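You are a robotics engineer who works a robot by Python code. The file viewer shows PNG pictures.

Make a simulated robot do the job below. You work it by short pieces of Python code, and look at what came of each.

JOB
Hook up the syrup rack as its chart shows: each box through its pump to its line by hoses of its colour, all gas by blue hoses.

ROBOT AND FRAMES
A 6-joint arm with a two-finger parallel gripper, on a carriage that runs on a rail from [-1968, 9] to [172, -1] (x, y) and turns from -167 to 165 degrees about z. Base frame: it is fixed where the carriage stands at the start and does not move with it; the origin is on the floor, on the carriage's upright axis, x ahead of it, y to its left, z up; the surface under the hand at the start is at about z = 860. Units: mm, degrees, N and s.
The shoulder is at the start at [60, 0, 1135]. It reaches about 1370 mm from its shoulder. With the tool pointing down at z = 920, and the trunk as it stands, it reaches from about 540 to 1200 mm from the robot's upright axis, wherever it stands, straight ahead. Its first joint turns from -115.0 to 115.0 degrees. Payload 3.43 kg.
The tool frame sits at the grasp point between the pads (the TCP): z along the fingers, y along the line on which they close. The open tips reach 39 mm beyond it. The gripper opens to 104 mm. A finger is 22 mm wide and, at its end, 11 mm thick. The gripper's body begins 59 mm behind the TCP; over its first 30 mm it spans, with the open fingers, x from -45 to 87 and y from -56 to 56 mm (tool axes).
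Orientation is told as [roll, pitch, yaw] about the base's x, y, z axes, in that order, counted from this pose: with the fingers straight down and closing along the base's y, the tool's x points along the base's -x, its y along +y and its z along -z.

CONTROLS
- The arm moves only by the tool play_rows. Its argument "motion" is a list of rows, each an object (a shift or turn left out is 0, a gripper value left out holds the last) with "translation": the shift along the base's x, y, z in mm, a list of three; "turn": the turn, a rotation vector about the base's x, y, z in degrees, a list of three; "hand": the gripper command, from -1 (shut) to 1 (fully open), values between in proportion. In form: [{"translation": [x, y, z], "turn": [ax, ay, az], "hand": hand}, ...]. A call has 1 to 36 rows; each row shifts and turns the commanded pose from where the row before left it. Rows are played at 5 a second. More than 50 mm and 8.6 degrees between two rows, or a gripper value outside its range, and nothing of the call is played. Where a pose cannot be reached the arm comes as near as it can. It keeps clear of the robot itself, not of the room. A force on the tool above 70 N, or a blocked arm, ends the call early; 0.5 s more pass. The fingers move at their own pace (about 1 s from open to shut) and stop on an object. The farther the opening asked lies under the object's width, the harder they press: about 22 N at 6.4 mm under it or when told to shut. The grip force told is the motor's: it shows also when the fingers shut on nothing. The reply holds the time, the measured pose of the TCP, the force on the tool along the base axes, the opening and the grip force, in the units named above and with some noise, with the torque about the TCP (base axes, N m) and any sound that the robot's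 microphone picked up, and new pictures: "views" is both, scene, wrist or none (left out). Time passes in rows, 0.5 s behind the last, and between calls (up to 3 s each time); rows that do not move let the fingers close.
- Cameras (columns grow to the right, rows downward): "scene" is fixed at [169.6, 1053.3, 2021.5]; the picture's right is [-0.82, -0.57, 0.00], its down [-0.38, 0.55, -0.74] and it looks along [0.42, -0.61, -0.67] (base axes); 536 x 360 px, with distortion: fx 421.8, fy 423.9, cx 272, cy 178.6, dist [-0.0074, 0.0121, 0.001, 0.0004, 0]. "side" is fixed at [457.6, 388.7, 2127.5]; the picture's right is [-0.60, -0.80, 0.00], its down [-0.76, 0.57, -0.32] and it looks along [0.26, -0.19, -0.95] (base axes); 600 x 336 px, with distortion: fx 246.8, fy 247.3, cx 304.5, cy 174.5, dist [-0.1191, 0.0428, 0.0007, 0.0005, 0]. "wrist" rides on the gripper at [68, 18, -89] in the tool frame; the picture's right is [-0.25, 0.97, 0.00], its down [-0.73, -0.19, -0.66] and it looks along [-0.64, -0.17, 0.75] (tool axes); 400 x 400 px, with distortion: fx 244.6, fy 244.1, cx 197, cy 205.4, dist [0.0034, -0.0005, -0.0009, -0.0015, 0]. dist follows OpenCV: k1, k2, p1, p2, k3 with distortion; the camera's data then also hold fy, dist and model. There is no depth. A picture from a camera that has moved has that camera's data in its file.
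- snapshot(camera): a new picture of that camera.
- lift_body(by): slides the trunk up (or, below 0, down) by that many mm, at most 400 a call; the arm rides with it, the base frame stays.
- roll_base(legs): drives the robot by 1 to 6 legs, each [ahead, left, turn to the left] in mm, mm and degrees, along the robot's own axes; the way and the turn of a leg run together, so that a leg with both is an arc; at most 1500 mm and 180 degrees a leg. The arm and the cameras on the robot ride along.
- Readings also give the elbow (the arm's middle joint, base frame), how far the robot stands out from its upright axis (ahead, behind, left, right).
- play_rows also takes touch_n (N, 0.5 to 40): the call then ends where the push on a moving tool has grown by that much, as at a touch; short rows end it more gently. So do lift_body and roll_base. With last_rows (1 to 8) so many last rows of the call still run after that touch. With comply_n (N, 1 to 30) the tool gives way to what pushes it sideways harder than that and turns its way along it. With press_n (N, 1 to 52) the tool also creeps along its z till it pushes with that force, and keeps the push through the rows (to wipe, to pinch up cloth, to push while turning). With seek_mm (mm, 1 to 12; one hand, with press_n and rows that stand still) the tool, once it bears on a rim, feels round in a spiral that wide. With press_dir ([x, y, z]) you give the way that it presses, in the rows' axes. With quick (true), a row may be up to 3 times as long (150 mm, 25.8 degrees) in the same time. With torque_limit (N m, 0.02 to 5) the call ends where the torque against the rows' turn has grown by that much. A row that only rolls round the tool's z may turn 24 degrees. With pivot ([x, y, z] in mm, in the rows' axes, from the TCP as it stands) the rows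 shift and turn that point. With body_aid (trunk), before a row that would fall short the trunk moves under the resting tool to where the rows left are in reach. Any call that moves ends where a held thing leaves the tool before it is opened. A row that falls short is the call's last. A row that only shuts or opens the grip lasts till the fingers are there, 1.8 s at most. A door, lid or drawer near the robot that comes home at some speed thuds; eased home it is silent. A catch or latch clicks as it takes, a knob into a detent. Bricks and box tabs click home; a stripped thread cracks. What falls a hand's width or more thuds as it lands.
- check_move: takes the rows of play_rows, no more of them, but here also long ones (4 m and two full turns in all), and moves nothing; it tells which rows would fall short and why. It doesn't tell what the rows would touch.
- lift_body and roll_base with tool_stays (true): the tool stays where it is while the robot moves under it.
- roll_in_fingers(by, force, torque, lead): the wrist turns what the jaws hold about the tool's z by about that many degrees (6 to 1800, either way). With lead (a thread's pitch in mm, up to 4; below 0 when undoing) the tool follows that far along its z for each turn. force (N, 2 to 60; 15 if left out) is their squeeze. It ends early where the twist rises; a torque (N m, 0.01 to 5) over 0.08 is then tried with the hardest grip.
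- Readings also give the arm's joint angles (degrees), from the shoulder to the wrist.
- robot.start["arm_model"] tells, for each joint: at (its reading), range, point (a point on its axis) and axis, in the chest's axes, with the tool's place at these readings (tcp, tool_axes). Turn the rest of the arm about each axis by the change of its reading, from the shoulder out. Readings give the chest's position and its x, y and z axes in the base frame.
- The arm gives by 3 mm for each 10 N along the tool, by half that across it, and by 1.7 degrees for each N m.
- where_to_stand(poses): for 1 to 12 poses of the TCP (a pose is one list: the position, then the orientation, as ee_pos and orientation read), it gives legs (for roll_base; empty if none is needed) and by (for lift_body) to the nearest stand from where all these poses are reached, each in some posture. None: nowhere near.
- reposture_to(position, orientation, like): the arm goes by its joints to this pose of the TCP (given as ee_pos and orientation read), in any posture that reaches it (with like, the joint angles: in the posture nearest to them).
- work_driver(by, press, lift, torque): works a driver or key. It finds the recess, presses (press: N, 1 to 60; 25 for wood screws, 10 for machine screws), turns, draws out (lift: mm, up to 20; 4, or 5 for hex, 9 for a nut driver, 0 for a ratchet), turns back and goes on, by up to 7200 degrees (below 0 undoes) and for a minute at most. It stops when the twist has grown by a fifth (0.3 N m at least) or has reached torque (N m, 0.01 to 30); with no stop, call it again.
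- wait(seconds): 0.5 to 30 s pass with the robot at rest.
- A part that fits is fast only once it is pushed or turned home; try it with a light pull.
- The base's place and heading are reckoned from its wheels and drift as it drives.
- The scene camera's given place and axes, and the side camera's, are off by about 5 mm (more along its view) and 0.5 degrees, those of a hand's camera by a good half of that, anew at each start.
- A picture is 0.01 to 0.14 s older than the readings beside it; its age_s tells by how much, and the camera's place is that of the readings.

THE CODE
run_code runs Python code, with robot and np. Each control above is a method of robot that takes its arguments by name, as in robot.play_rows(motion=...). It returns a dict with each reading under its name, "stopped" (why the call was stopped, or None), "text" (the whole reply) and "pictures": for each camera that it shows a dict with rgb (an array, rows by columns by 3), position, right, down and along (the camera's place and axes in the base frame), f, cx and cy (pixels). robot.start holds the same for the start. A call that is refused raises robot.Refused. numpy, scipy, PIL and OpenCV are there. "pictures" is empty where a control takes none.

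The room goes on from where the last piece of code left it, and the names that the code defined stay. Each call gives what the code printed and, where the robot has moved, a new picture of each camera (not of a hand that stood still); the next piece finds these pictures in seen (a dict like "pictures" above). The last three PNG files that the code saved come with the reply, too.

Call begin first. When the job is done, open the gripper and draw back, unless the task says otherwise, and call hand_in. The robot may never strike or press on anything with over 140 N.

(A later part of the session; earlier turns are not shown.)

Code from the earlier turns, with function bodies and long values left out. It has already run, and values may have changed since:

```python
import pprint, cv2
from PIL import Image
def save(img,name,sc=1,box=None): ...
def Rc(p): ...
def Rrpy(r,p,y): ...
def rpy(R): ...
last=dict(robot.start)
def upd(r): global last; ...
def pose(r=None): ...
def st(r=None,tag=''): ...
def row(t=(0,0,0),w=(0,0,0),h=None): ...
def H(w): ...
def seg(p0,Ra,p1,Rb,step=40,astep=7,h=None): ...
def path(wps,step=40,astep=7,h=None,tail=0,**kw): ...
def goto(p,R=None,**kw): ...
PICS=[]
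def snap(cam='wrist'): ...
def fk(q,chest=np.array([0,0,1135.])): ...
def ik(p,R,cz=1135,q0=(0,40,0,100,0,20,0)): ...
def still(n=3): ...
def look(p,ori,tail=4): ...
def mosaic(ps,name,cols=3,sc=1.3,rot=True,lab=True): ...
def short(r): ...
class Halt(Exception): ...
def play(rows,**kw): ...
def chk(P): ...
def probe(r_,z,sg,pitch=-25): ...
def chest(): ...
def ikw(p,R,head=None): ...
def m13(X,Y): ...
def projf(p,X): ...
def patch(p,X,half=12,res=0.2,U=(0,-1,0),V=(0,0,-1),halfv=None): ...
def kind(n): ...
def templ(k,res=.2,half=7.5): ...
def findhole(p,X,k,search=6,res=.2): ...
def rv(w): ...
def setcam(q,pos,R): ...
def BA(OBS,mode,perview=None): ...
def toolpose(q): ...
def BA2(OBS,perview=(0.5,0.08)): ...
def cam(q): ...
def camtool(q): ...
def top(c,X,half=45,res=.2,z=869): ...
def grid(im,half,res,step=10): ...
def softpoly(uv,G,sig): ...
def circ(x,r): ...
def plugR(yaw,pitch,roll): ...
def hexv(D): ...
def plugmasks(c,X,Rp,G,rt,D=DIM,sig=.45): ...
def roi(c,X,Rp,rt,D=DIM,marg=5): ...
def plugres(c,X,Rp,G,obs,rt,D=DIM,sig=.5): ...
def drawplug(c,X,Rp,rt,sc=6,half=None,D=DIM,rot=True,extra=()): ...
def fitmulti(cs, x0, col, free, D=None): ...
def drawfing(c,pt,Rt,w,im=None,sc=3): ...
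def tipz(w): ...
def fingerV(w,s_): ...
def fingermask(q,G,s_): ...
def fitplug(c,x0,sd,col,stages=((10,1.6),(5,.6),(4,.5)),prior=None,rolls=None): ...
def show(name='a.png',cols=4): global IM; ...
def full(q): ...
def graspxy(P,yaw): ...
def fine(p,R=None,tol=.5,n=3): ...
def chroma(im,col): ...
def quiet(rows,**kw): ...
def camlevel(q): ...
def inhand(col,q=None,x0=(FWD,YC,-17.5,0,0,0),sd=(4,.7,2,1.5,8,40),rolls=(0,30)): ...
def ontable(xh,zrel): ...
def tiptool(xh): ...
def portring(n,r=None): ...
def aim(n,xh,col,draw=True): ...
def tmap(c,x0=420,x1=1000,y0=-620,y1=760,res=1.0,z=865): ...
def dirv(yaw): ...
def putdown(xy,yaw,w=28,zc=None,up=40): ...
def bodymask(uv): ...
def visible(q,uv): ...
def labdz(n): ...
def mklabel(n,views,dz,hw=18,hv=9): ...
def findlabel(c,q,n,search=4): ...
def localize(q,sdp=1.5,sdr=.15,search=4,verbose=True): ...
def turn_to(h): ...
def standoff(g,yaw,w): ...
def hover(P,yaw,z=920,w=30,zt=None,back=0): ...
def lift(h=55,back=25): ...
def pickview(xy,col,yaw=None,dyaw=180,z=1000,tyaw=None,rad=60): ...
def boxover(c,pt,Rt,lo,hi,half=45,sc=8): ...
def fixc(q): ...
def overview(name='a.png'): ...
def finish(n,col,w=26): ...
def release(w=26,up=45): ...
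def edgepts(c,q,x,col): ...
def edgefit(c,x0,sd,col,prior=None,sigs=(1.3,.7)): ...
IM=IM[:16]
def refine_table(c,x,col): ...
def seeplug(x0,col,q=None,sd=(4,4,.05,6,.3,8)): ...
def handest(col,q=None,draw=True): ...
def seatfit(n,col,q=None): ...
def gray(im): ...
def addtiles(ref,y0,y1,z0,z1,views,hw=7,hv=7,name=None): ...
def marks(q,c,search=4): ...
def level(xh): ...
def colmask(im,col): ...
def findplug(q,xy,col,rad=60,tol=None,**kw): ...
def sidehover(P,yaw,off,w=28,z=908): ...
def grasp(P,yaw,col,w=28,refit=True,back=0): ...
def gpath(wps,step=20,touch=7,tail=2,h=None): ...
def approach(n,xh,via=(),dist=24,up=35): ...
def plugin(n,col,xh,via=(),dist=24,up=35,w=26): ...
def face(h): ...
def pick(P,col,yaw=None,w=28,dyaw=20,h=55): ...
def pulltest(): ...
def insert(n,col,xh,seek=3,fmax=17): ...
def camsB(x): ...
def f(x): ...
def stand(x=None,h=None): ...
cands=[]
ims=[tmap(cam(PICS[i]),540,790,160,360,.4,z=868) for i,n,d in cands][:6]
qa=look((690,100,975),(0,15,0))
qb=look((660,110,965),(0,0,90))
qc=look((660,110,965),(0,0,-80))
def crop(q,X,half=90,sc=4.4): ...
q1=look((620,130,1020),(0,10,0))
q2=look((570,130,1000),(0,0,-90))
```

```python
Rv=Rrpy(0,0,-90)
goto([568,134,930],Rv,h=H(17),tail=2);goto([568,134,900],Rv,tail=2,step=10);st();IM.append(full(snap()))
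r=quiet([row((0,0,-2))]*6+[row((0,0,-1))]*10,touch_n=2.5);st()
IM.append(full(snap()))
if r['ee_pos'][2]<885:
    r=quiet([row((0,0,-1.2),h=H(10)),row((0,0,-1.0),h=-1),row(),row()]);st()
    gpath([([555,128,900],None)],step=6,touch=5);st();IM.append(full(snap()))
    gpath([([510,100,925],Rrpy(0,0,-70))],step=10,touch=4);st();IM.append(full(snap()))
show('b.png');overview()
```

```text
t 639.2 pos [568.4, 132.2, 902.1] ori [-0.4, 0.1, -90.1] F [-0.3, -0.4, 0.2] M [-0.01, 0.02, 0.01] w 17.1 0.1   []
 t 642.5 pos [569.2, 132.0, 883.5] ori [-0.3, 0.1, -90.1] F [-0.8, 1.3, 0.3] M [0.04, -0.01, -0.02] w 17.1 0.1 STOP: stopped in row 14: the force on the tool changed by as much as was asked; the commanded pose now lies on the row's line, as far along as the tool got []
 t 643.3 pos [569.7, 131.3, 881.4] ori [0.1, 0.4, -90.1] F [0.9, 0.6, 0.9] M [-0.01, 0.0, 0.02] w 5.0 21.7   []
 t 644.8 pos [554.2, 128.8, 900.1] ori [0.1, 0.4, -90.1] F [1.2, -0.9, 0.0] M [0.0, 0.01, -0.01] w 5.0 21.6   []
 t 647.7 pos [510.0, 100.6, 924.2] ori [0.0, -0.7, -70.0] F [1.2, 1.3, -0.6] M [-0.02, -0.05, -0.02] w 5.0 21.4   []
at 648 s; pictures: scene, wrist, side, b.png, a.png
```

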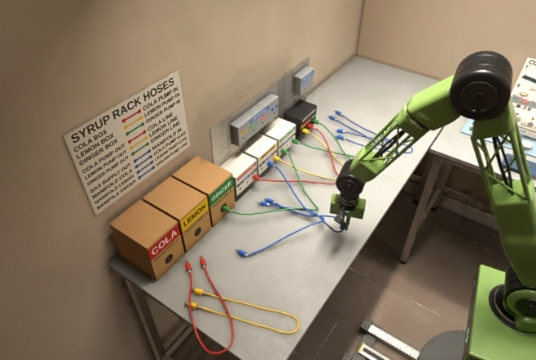

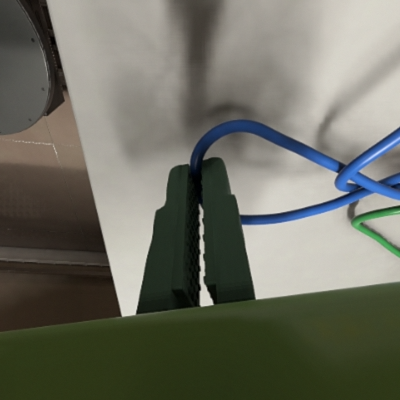

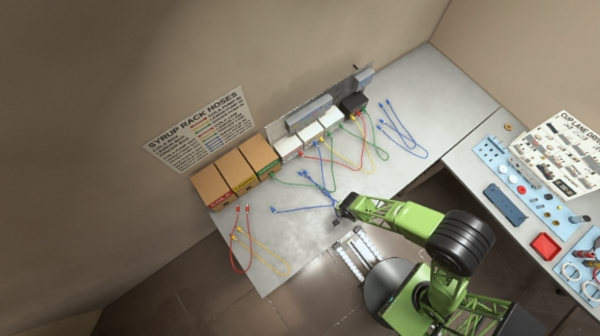

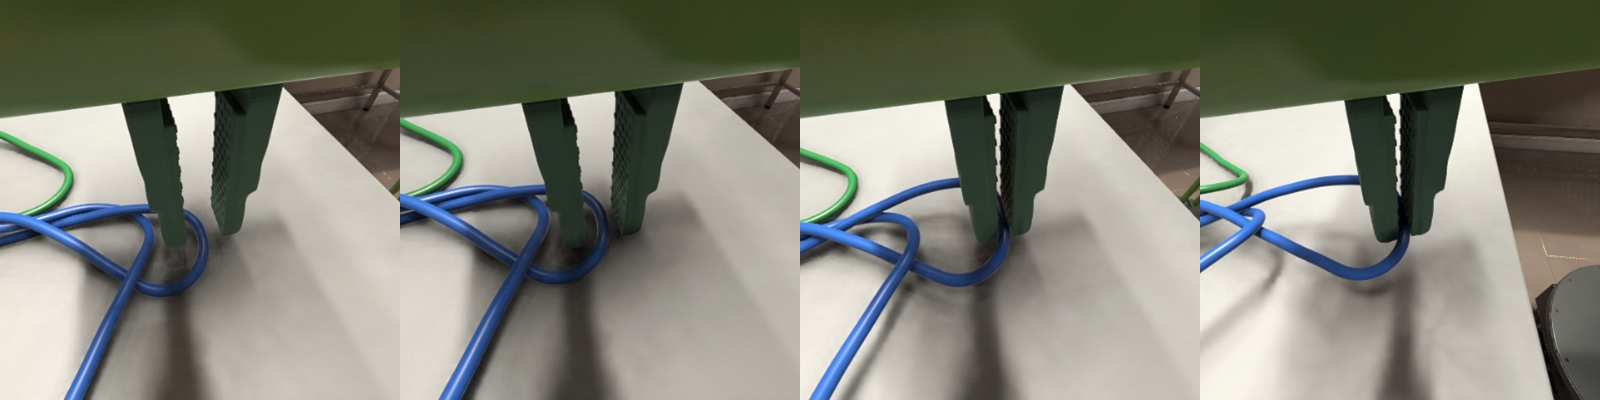

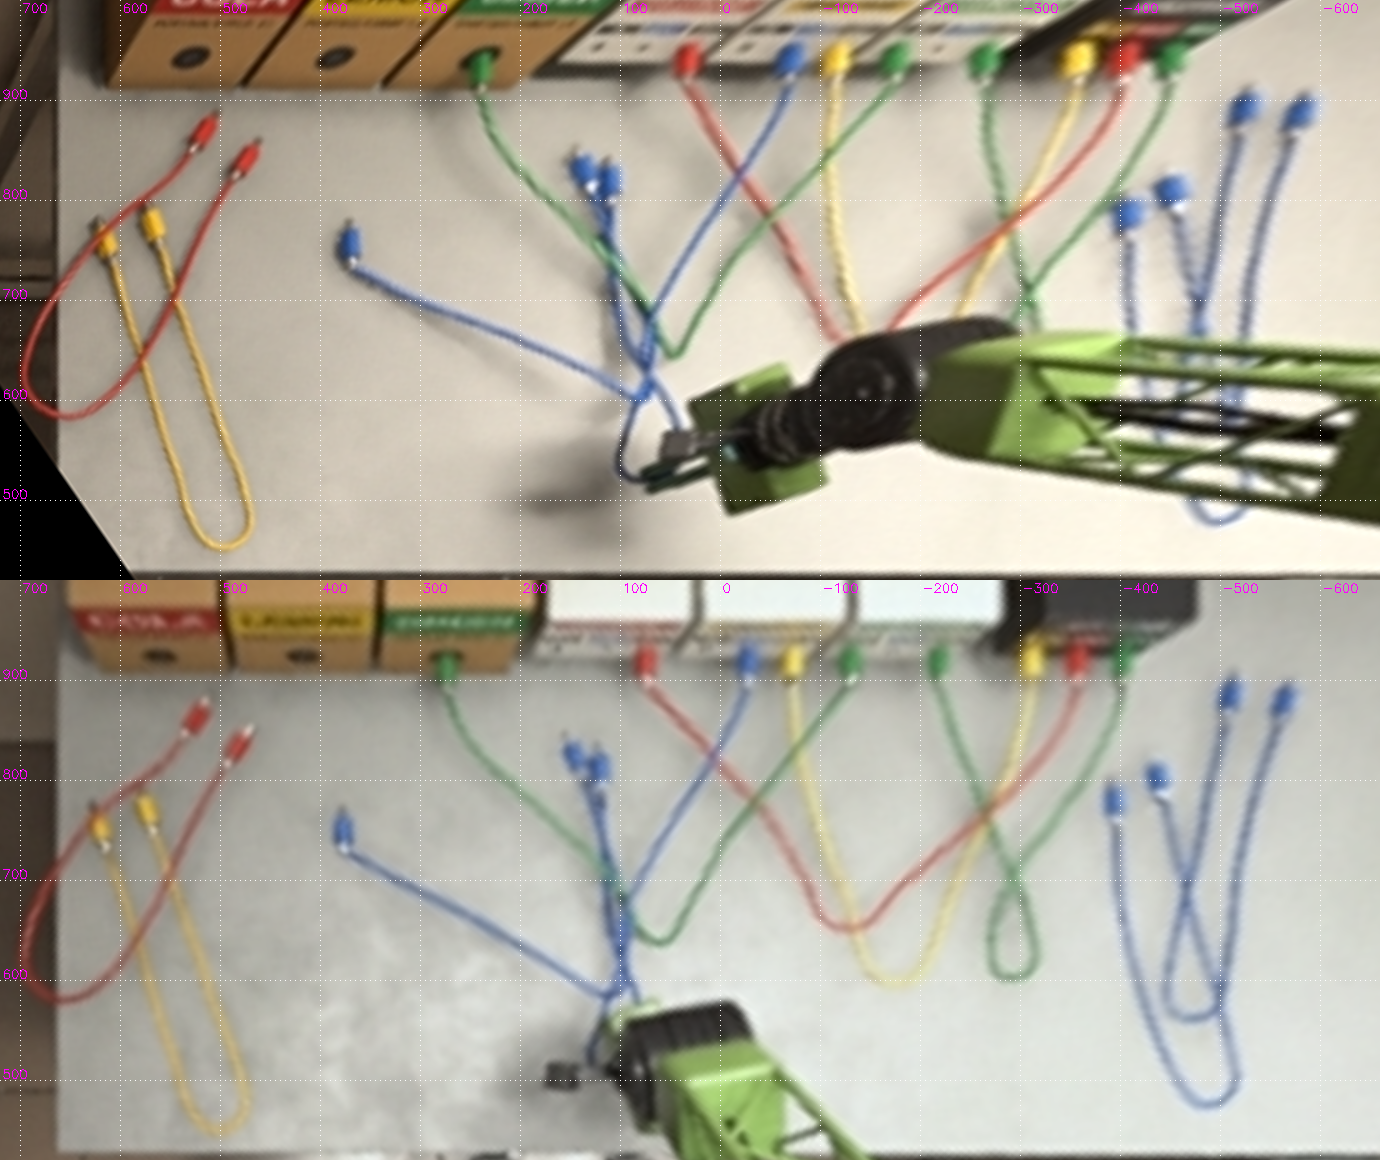

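```python
def scrop(box=(200,140,400,300),sc=4):
    q=snap('scene');return cv2.resize(q['rgb'][box[1]:box[3],box[0]:box[2]],None,fx=sc,fy=sc,interpolation=cv2.INTER_CUBIC)
SC=[]
try:
    for p,yw in (((470,50,925),-60),((450,-10,925),-45)):
        gpath([(p,Rrpy(0,0,yw))],step=8,touch=4);st();print(last['mean force'],last['joint angles']);IM.append(full(snap()));SC.append(scrop())
finally:
    show('b.png');SC.append(scrop());mosaic(SC[-2:] if len(SC)<3 else SC[:2],'a.png',2,1,rot=False)
```

```text
t 650.8 pos [470.3, 49.7, 925.4] ori [-0.1, 0.3, -59.9] F [1.9, -0.5, 0.3] M [0.02, -0.04, -0.01] w 5.0 22.0   []
[2.04, -0.1, -0.56] [5.0, 22.8, 0.0, 132.3, 0.4, 25.0, 63.6]
 t 654.0 pos [450.1, -9.8, 925.1] ori [-0.1, -0.1, -45.3] F [0.5, 0.2, -0.4] M [-0.04, -0.01, 0.0] w 5.0 21.7   []
[0.82, -0.16, -0.53] [11.3, 21.8, 0.0, 134.8, -0.4, 23.4, 43.4]
at 654 s; pictures: scene, wrist, side, b.png, a.png
```

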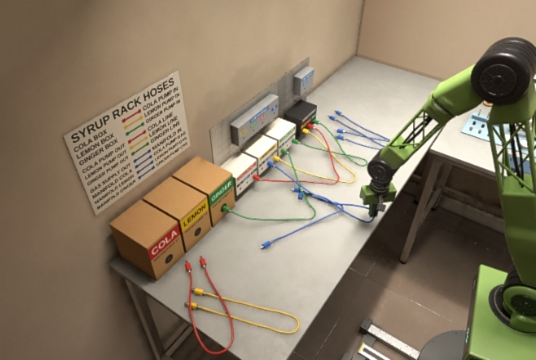

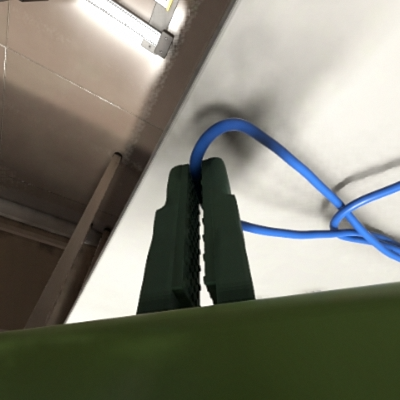

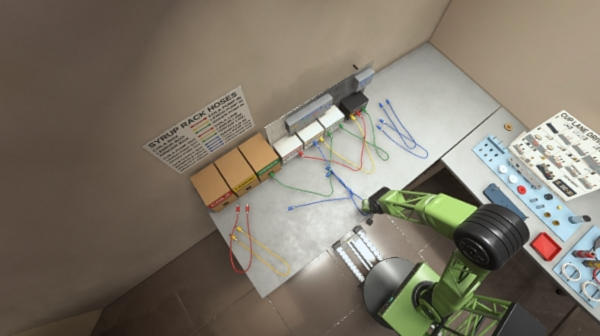

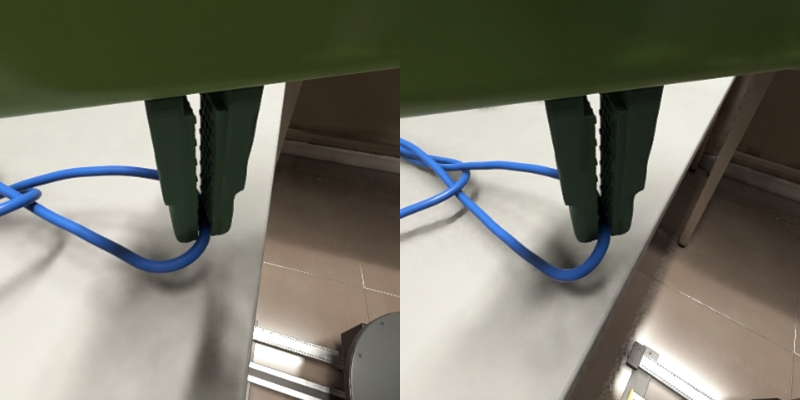

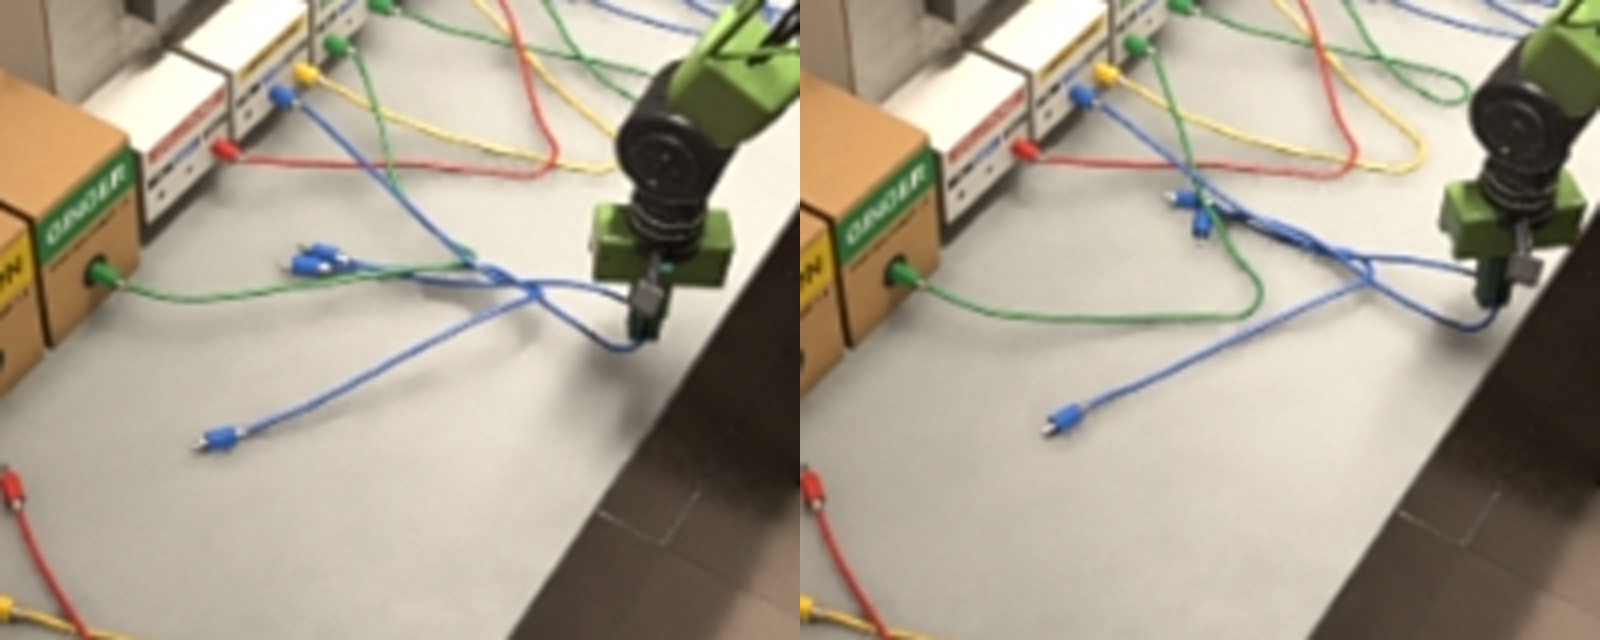

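```python
r=upd(robot.roll_base(legs=[[0,0,-9.3],[-150,0,0],[0,0,14]],tool_stays=True,touch_n=6));print(r['text'])
SC=[]
try:
    for p,yw in (((395,0,935),-65),((380,90,940),-90)):
        gpath([(p,Rrpy(0,0,yw))],step=8,touch=4);st();print(last['mean force'],last['joint angles']);IM.append(full(snap()));SC.append(scrop((220,150,420,310)))
finally:
    show('b.png');SC.append(scrop((220,150,420,310)));mosaic(SC[-2:] if len(SC)<3 else SC[:2],'a.png',2,1,rot=False)
```

```text
clock: 661.5
ee_pos: [450.8, -10.4, 925.8]
orientation: [0.2, 0.0, -44.9]
wrist_force: [1.1, -1.3, -0.9]
moment: [0.01, -0.03, -0.01]
grip_width: 5.0
grasp_force: 22.2
joint angles: [16.3, 29.4, 0.0, 117.1, 0.4, 33.3, 42.4]
elbow: [153.7, -1.0, 1495.9]
trunk travel left (down, up): [-534.0, 456.0]
robot x, y, heading: [-282.3, 1.3, 14.0]
stands out: [775.0, 1891.0, 604.0, 299.0]
chest position: [-280.5, 1.1, 918.8]
chest axes: [[0.9702, 0.2423, 0.0], [-0.2423, 0.9702, 0.0001], [0.0, -0.0001, 1.0]]
 t 664.3 pos [393.4, 0.5, 936.2] ori [0.3, 0.0, -64.8] F [-0.2, 0.2, 0.1] M [0.0, -0.02, -0.01] w 5.0 21.7   []
[0.53, -0.06, -0.02] [15.5, 25.7, 0.0, 123.6, 0.3, 30.5, 63.2]
 t 668.5 pos [379.4, 89.7, 939.3] ori [-0.1, 0.1, -90.1] F [0.7, 0.1, -0.3] M [-0.01, -0.03, 0.0] w 5.0 21.7   []
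[0.61, -0.15, 0.31] [7.0, 25.0, 0.0, 124.4, 0.0, 30.7, 97.1]
at 669 s; pictures: scene, wrist, side, b.png, a.png
```

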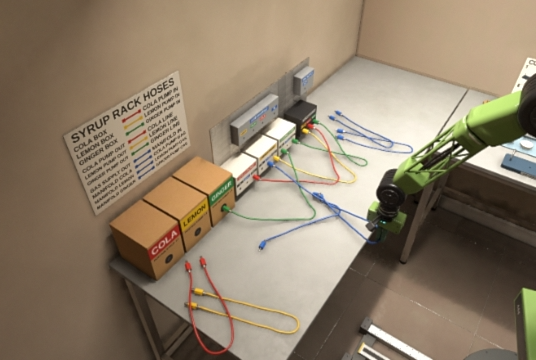

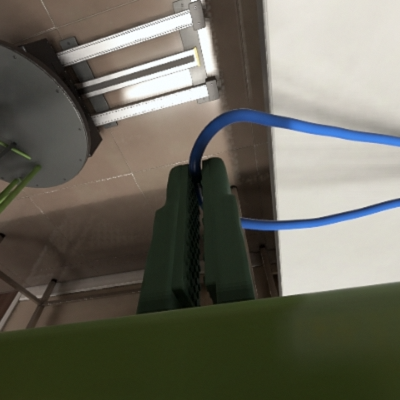

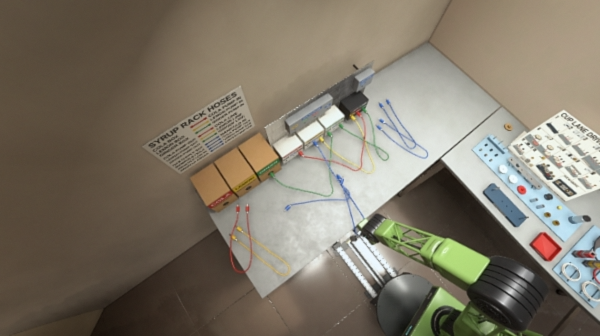

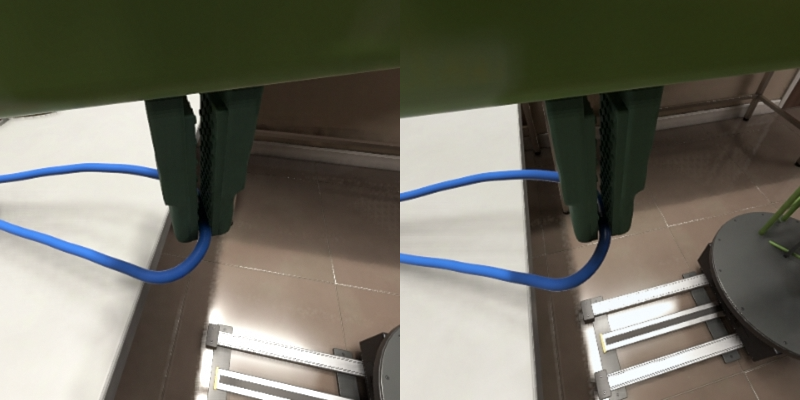

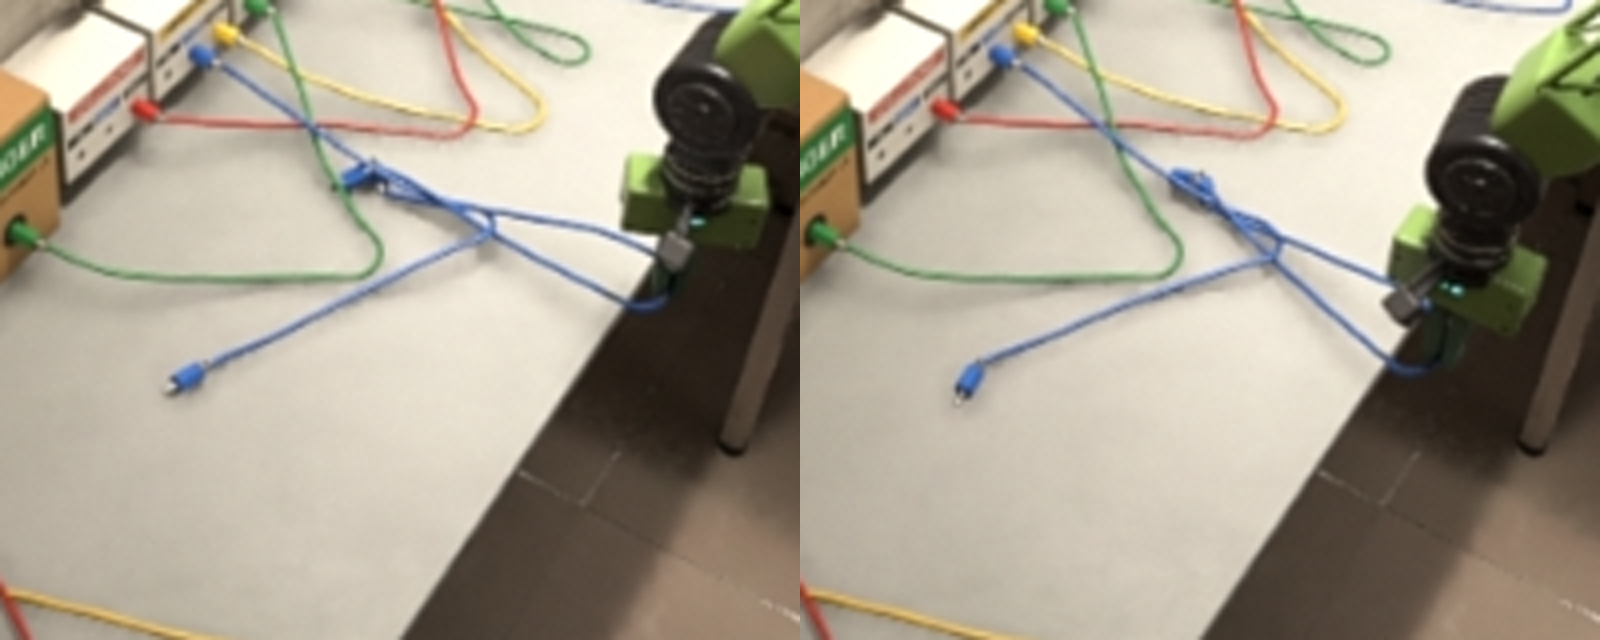

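```python
SC=[]
try:
    for p,yw in (((365,170,940),-105),((365,250,940),-118)):
        gpath([(p,Rrpy(0,0,yw))],step=8,touch=4);st();print(last['mean force'],last['joint angles']);IM.append(full(snap()));SC.append(scrop((220,150,420,310)))
finally:
    IM=[];SC.append(scrop((220,150,420,310)));mosaic(SC[-2:] if len(SC)<3 else SC[:2],'a.png',2,1,rot=False)
```

```text
t 672.4 pos [367.2, 171.1, 939.5] ori [0.0, -0.4, -105.1] F [0.5, -0.6, -1.2] M [-0.01, 0.01, 0.02] w 5.0 22.3   []
[1.12, 0.03, -0.61] [-0.8, 25.0, 0.0, 124.1, -0.7, 31.0, 120.5]
 t 676.2 pos [365.3, 249.8, 940.6] ori [-0.1, 0.1, -117.9] F [1.4, -0.8, -1.8] M [0.02, 0.0, 0.04] w 5.0 21.8   []
[1.65, 0.08, -0.78] [-7.6, 26.2, 0.0, 121.4, 0.4, 32.3, 139.2]
at 676 s; pictures: scene, wrist, side, a.png
```

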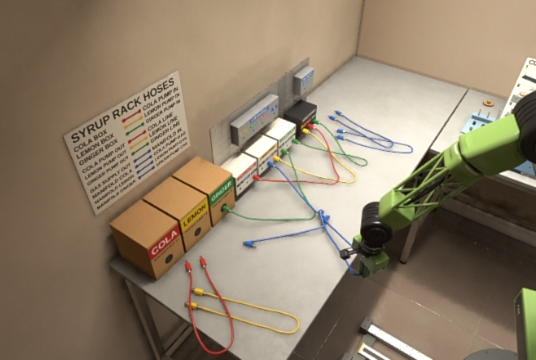

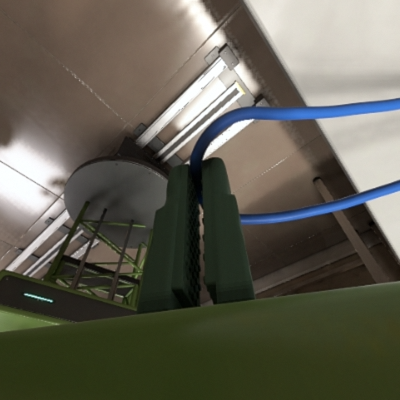

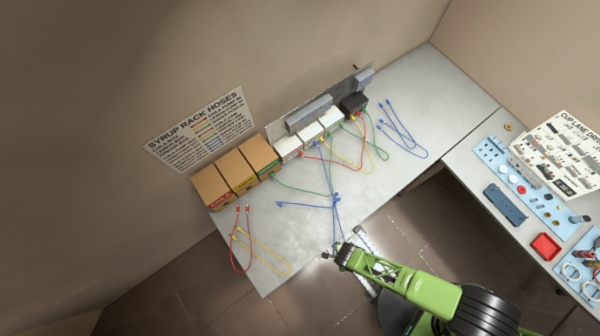

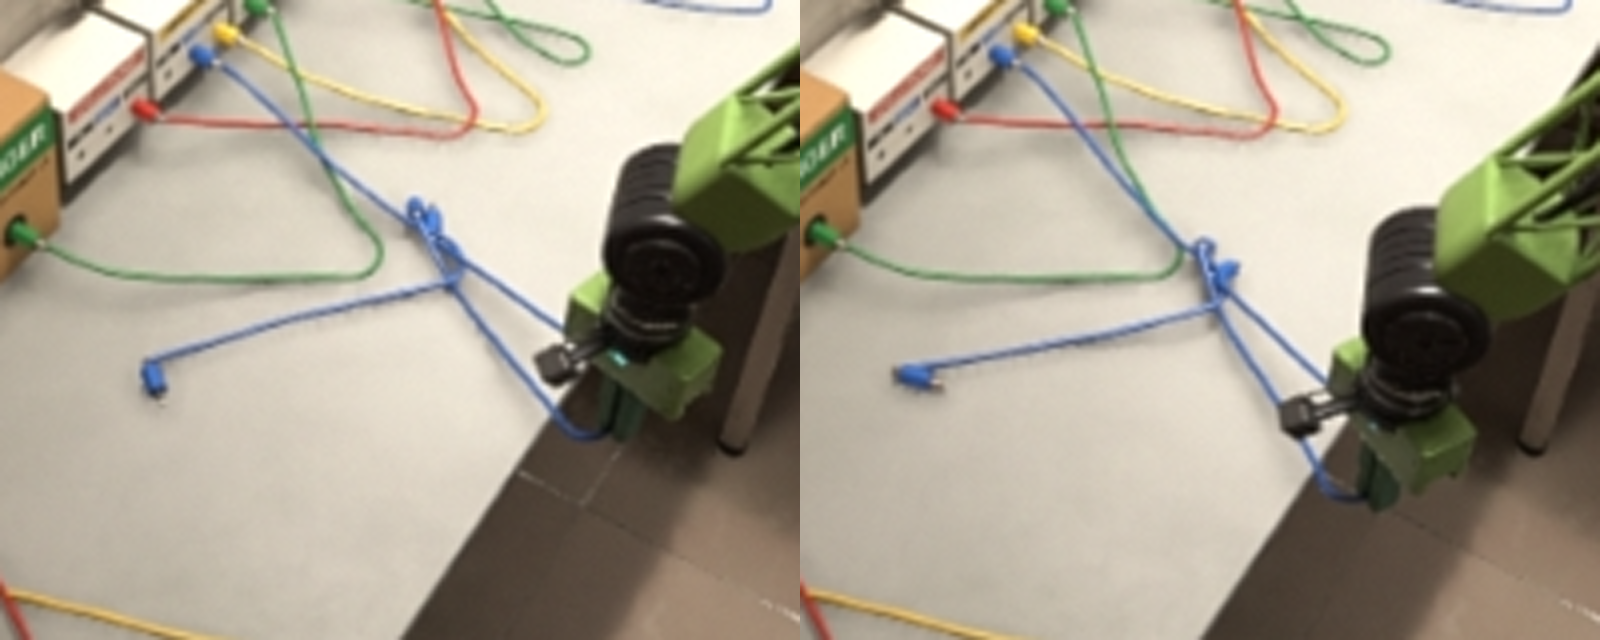

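```python
SC=[]
try:
    for p,yw in (((340,280,940),-120),((320,315,940),-122)):
        gpath([(p,Rrpy(0,0,yw))],step=5,touch=4);st();print(last['mean force'],last['joint angles']);SC.append(scrop((260,170,380,290),6.6))
finally:
    SC.append(scrop((260,170,380,290),6.6));mosaic(SC[-2:] if len(SC)<3 else SC[:2],'a.png',2,1,rot=False)
```

```text
t 678.6 pos [338.8, 280.9, 940.2] ori [0.0, 0.2, -120.2] F [1.0, -0.6, 0.2] M [-0.02, 0.02, 0.03] w 5.0 21.9   []
[0.35, -0.19, 0.2] [-11.2, 25.6, 0.0, 122.9, 0.0, 31.3, 145.4]
 t 680.8 pos [319.8, 315.7, 937.4] ori [0.0, -0.3, -121.7] F [-0.1, -0.5, -0.4] M [0.04, 0.01, 0.0] w 5.0 21.6   []
[0.37, -0.01, -0.19] [-15.0, 25.6, 0.0, 122.8, -0.3, 31.8, 150.9]
at 681 s; pictures: scene, wrist, side, a.png
```

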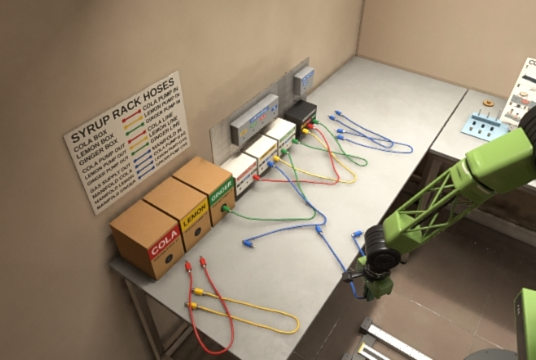

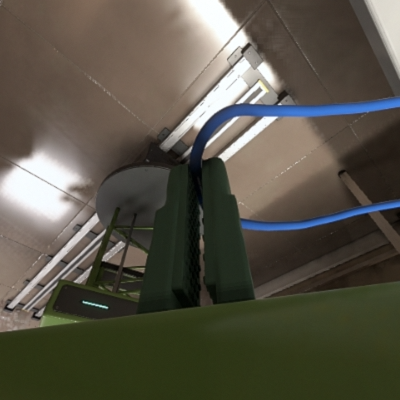

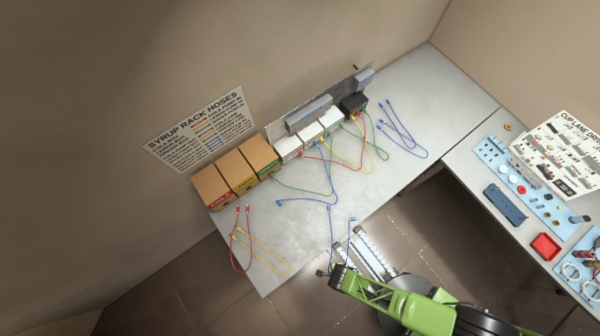

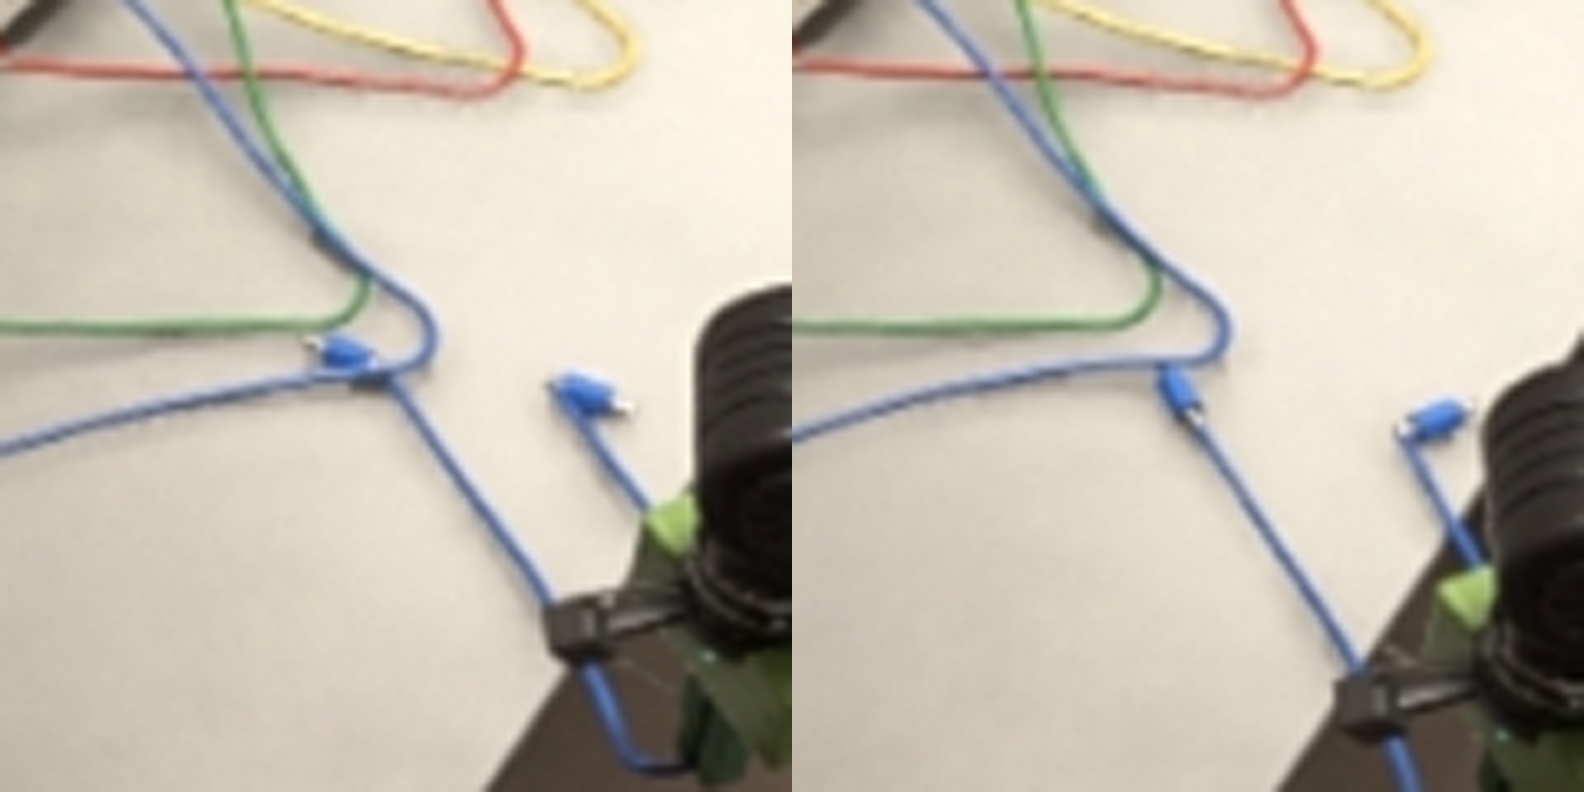

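```python
gpath([([350,290,1050],Rrpy(0,0,-118)),([400,230,1180],Rrpy(0,0,-110)),([420,190,1260],Rrpy(0,0,-100))],step=15,touch=4);st();print(last['joint angles'])
a=scrop((236,90,436,290),4);b=snap('side');mosaic([a,cv2.resize(b['rgb'][120:320,250:450],None,fx=4,fy=4,interpolation=cv2.INTER_CUBIC)],'a.png',2,1,rot=False)
```

```text
t 695.9 pos [421.7, 189.6, 1263.7] ori [0.1, 0.4, -100.4] F [-0.1, 0.3, -0.4] M [0.02, 0.01, 0.0] w 5.0 21.8   []
[-1.0, 14.2, 0.0, 94.0, 0.4, 71.5, 115.3]
at 697 s; pictures: scene, wrist, side, a.png
```

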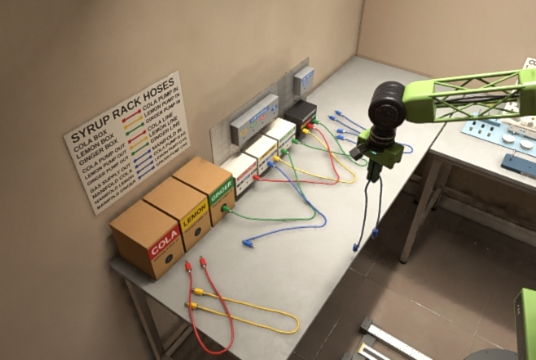

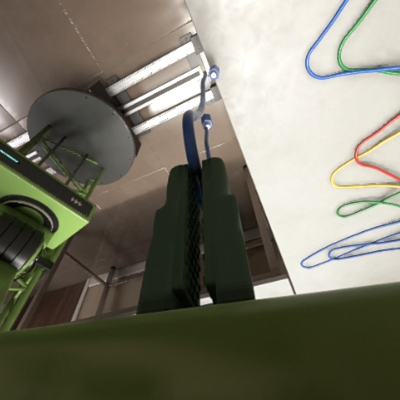

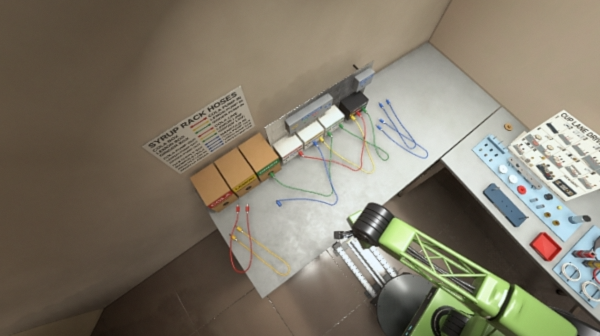

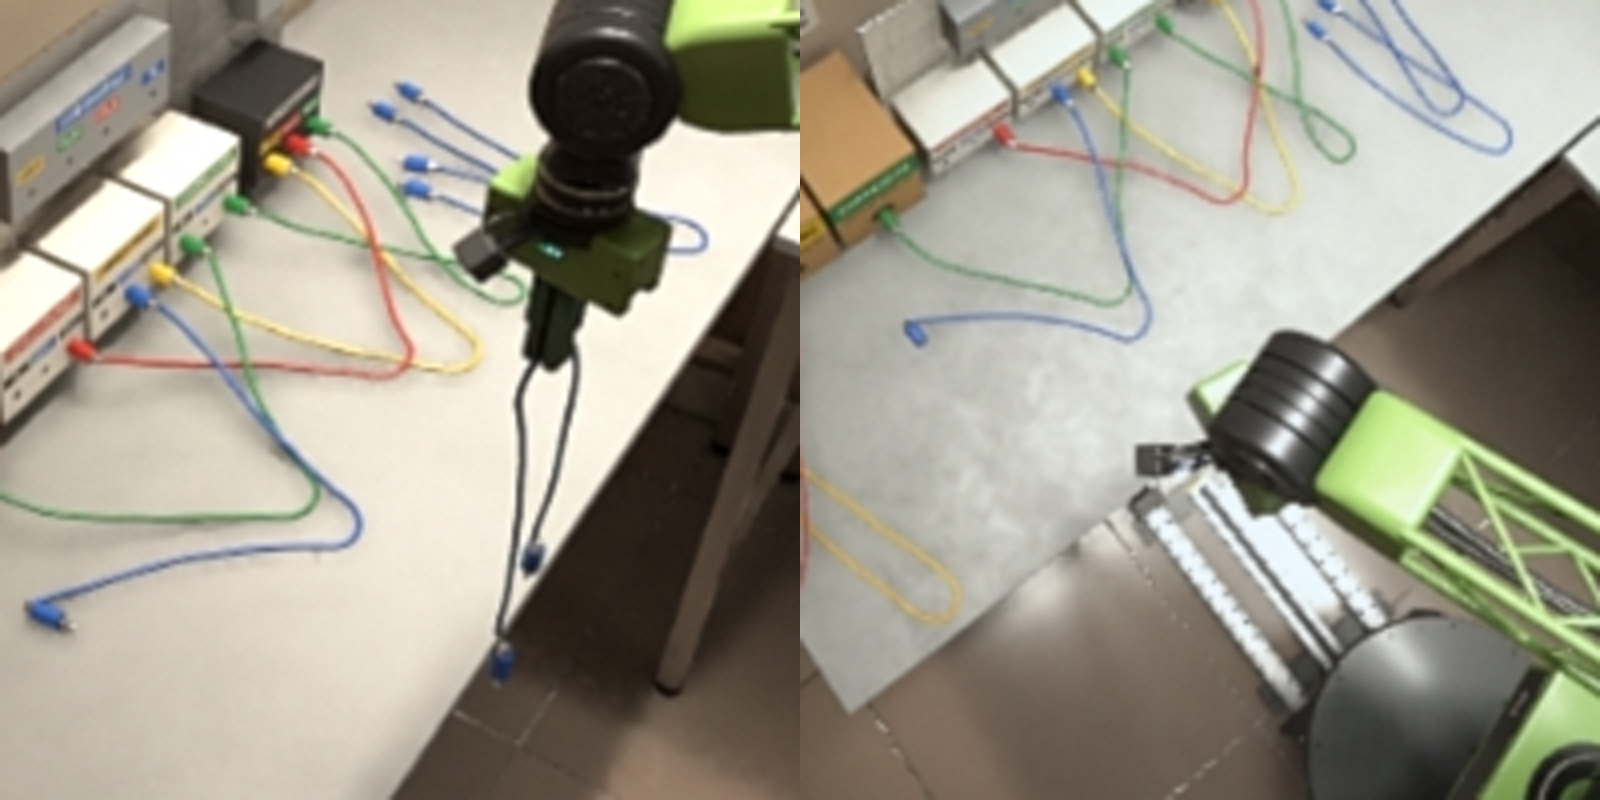

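```python
gpath([([520,200,1285],Rrpy(0,0,-70))],step=15,touch=4)
r=upd(robot.roll_base(legs=[[0,0,-22]],touch_n=6));st();print(last['robot x, y, heading'])
gpath([([520,10,1285],Rrpy(0,0,0))],step=15,touch=4);upd(robot.wait(seconds=3));st();print(last['joint angles'])
SC=[scrop((280,70,480,270),4)]
wps=[([520,10,1240],None)]+[([520,10-345*np.sin(a),888+345*np.cos(a)],None) for a in np.radians([8,16,24,32,40,50,60])]
gpath(wps,step=15,touch=4);SC.append(scrop((280,70,480,270),4));mosaic(SC,'a.png',2,1,rot=False);st();print(last['joint angles'])
```

```text
t 708.4 pos [534.0, -117.1, 1282.5] ori [0.0, 0.0, -92.1] F [0.2, 0.4, -0.7] M [0.01, -0.01, -0.01] w 5.0 22.0   []
[-278.6, 2.5, -8.1]
 t 717.6 pos [520.2, 9.5, 1283.5] ori [0.1, -0.1, 0.1] F [0.3, -0.6, -0.6] M [0.01, -0.01, 0.0] w 5.0 21.7   []
[-9.5, 20.1, 0.0, 82.2, 0.1, 77.5, 1.1]
 t 734.8 pos [519.3, -288.2, 1061.3] ori [0.1, -0.2, 0.1] F [-0.3, -0.3, -0.5] M [0.0, 0.04, -0.01] w 5.0 22.0   []
[12.6, 29.9, 0.0, 94.2, 0.2, 55.8, -21.0]
at 735 s; pictures: scene, wrist, side, a.png
```

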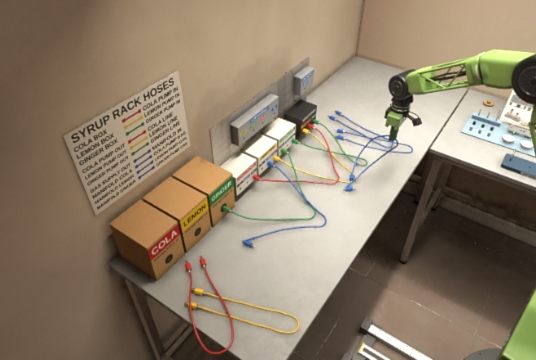

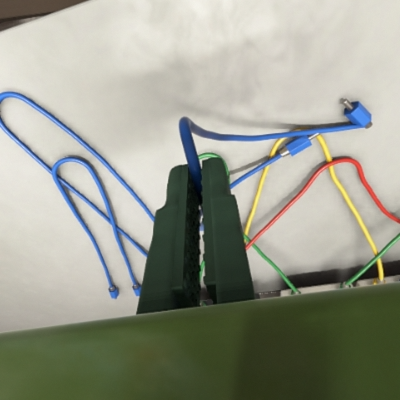

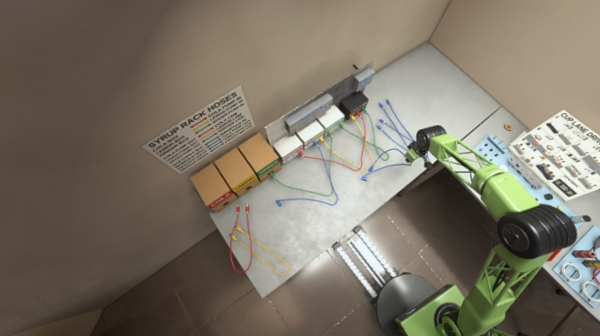

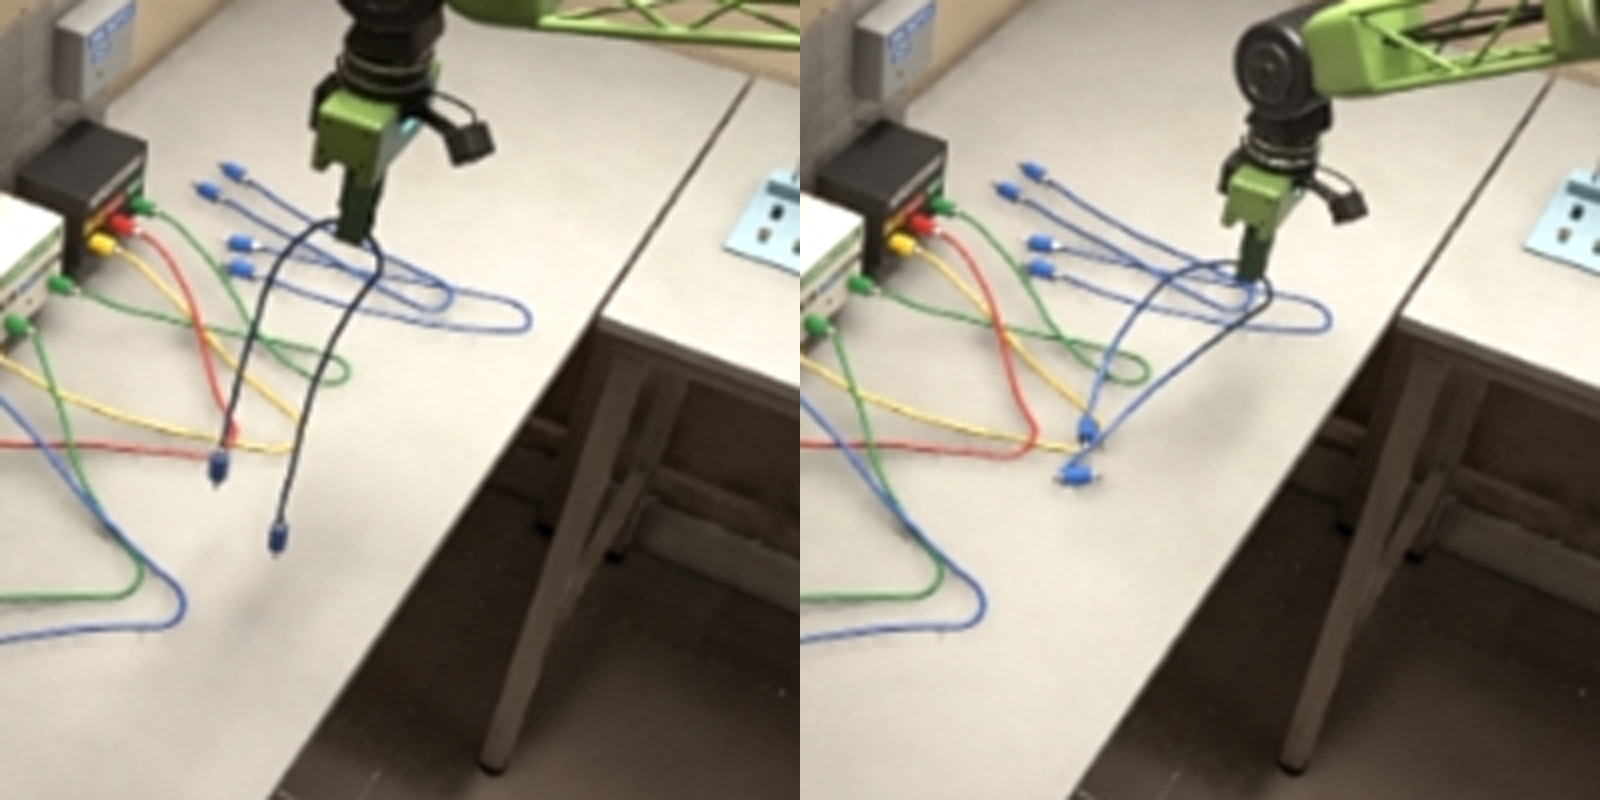

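```python
gpath([([505,-200,1180],None),([495,-80,1270],None),([490,60,1275],None)],step=15,touch=4);upd(robot.wait(seconds=4));st()
a=snap('scene');w_=snap();b=snap('side')
save(a['rgb'],'a.png',5,(300,100,420,260));save(w_['rgb'],'b.png',2)
```

```text
t 757.1 pos [491.3, 60.7, 1276.5] ori [0.1, -0.1, 0.1] F [-0.4, 0.8, -0.6] M [0.01, 0.03, 0.01] w 5.0 21.6   []
at 758 s; pictures: scene, wrist, side, a.png, b.png
```

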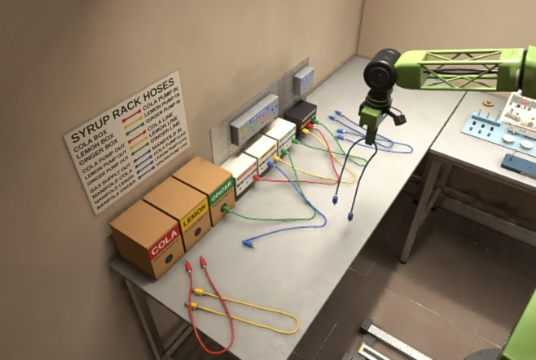

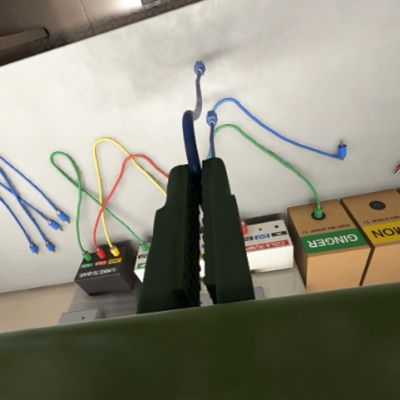

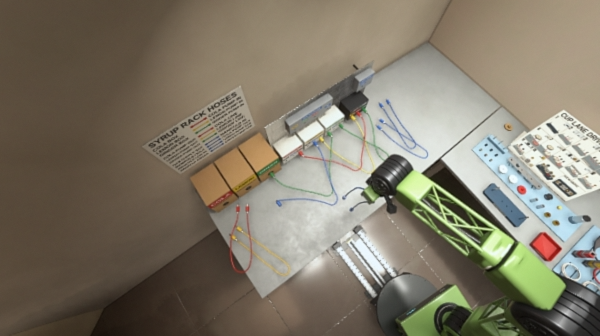

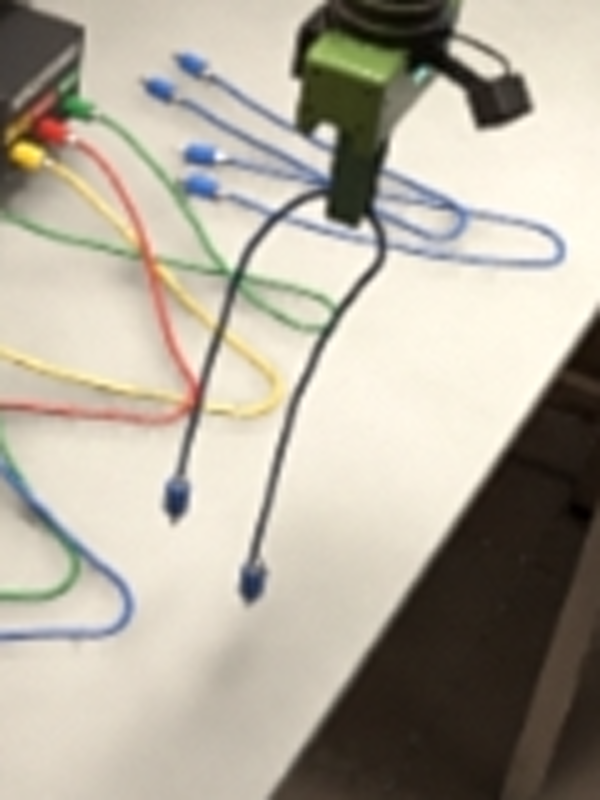

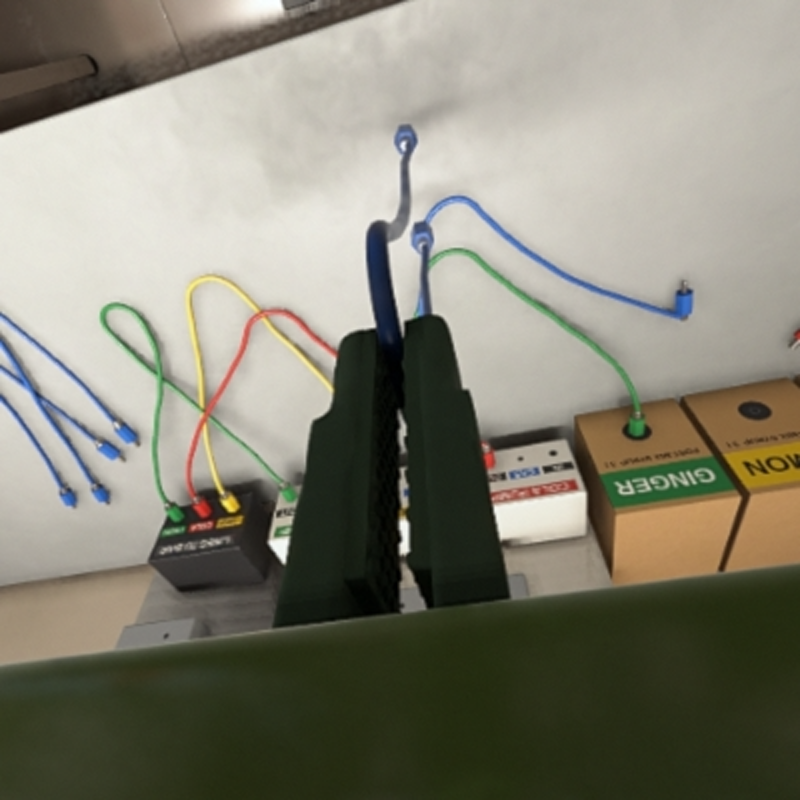

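```python
print(pose())
print(st() if callable(st) else st)
```

```text
(array([ 491.3,   60.7, 1276.5]), array([[-1., -0.,  0.],
       [-0.,  1.,  0.],
       [-0.,  0., -1.]]))
 t 757.1 pos [491.3, 60.7, 1276.5] ori [0.1, -0.1, 0.1] F [-0.4, 0.8, -0.6] M [0.01, 0.03, 0.01] w 5.0 21.6   []
None
at 758 s; pictures: none, as the robot has not moved
```

```python
overview('a.png')
```

```text
at 761 s; pictures: a.png
```

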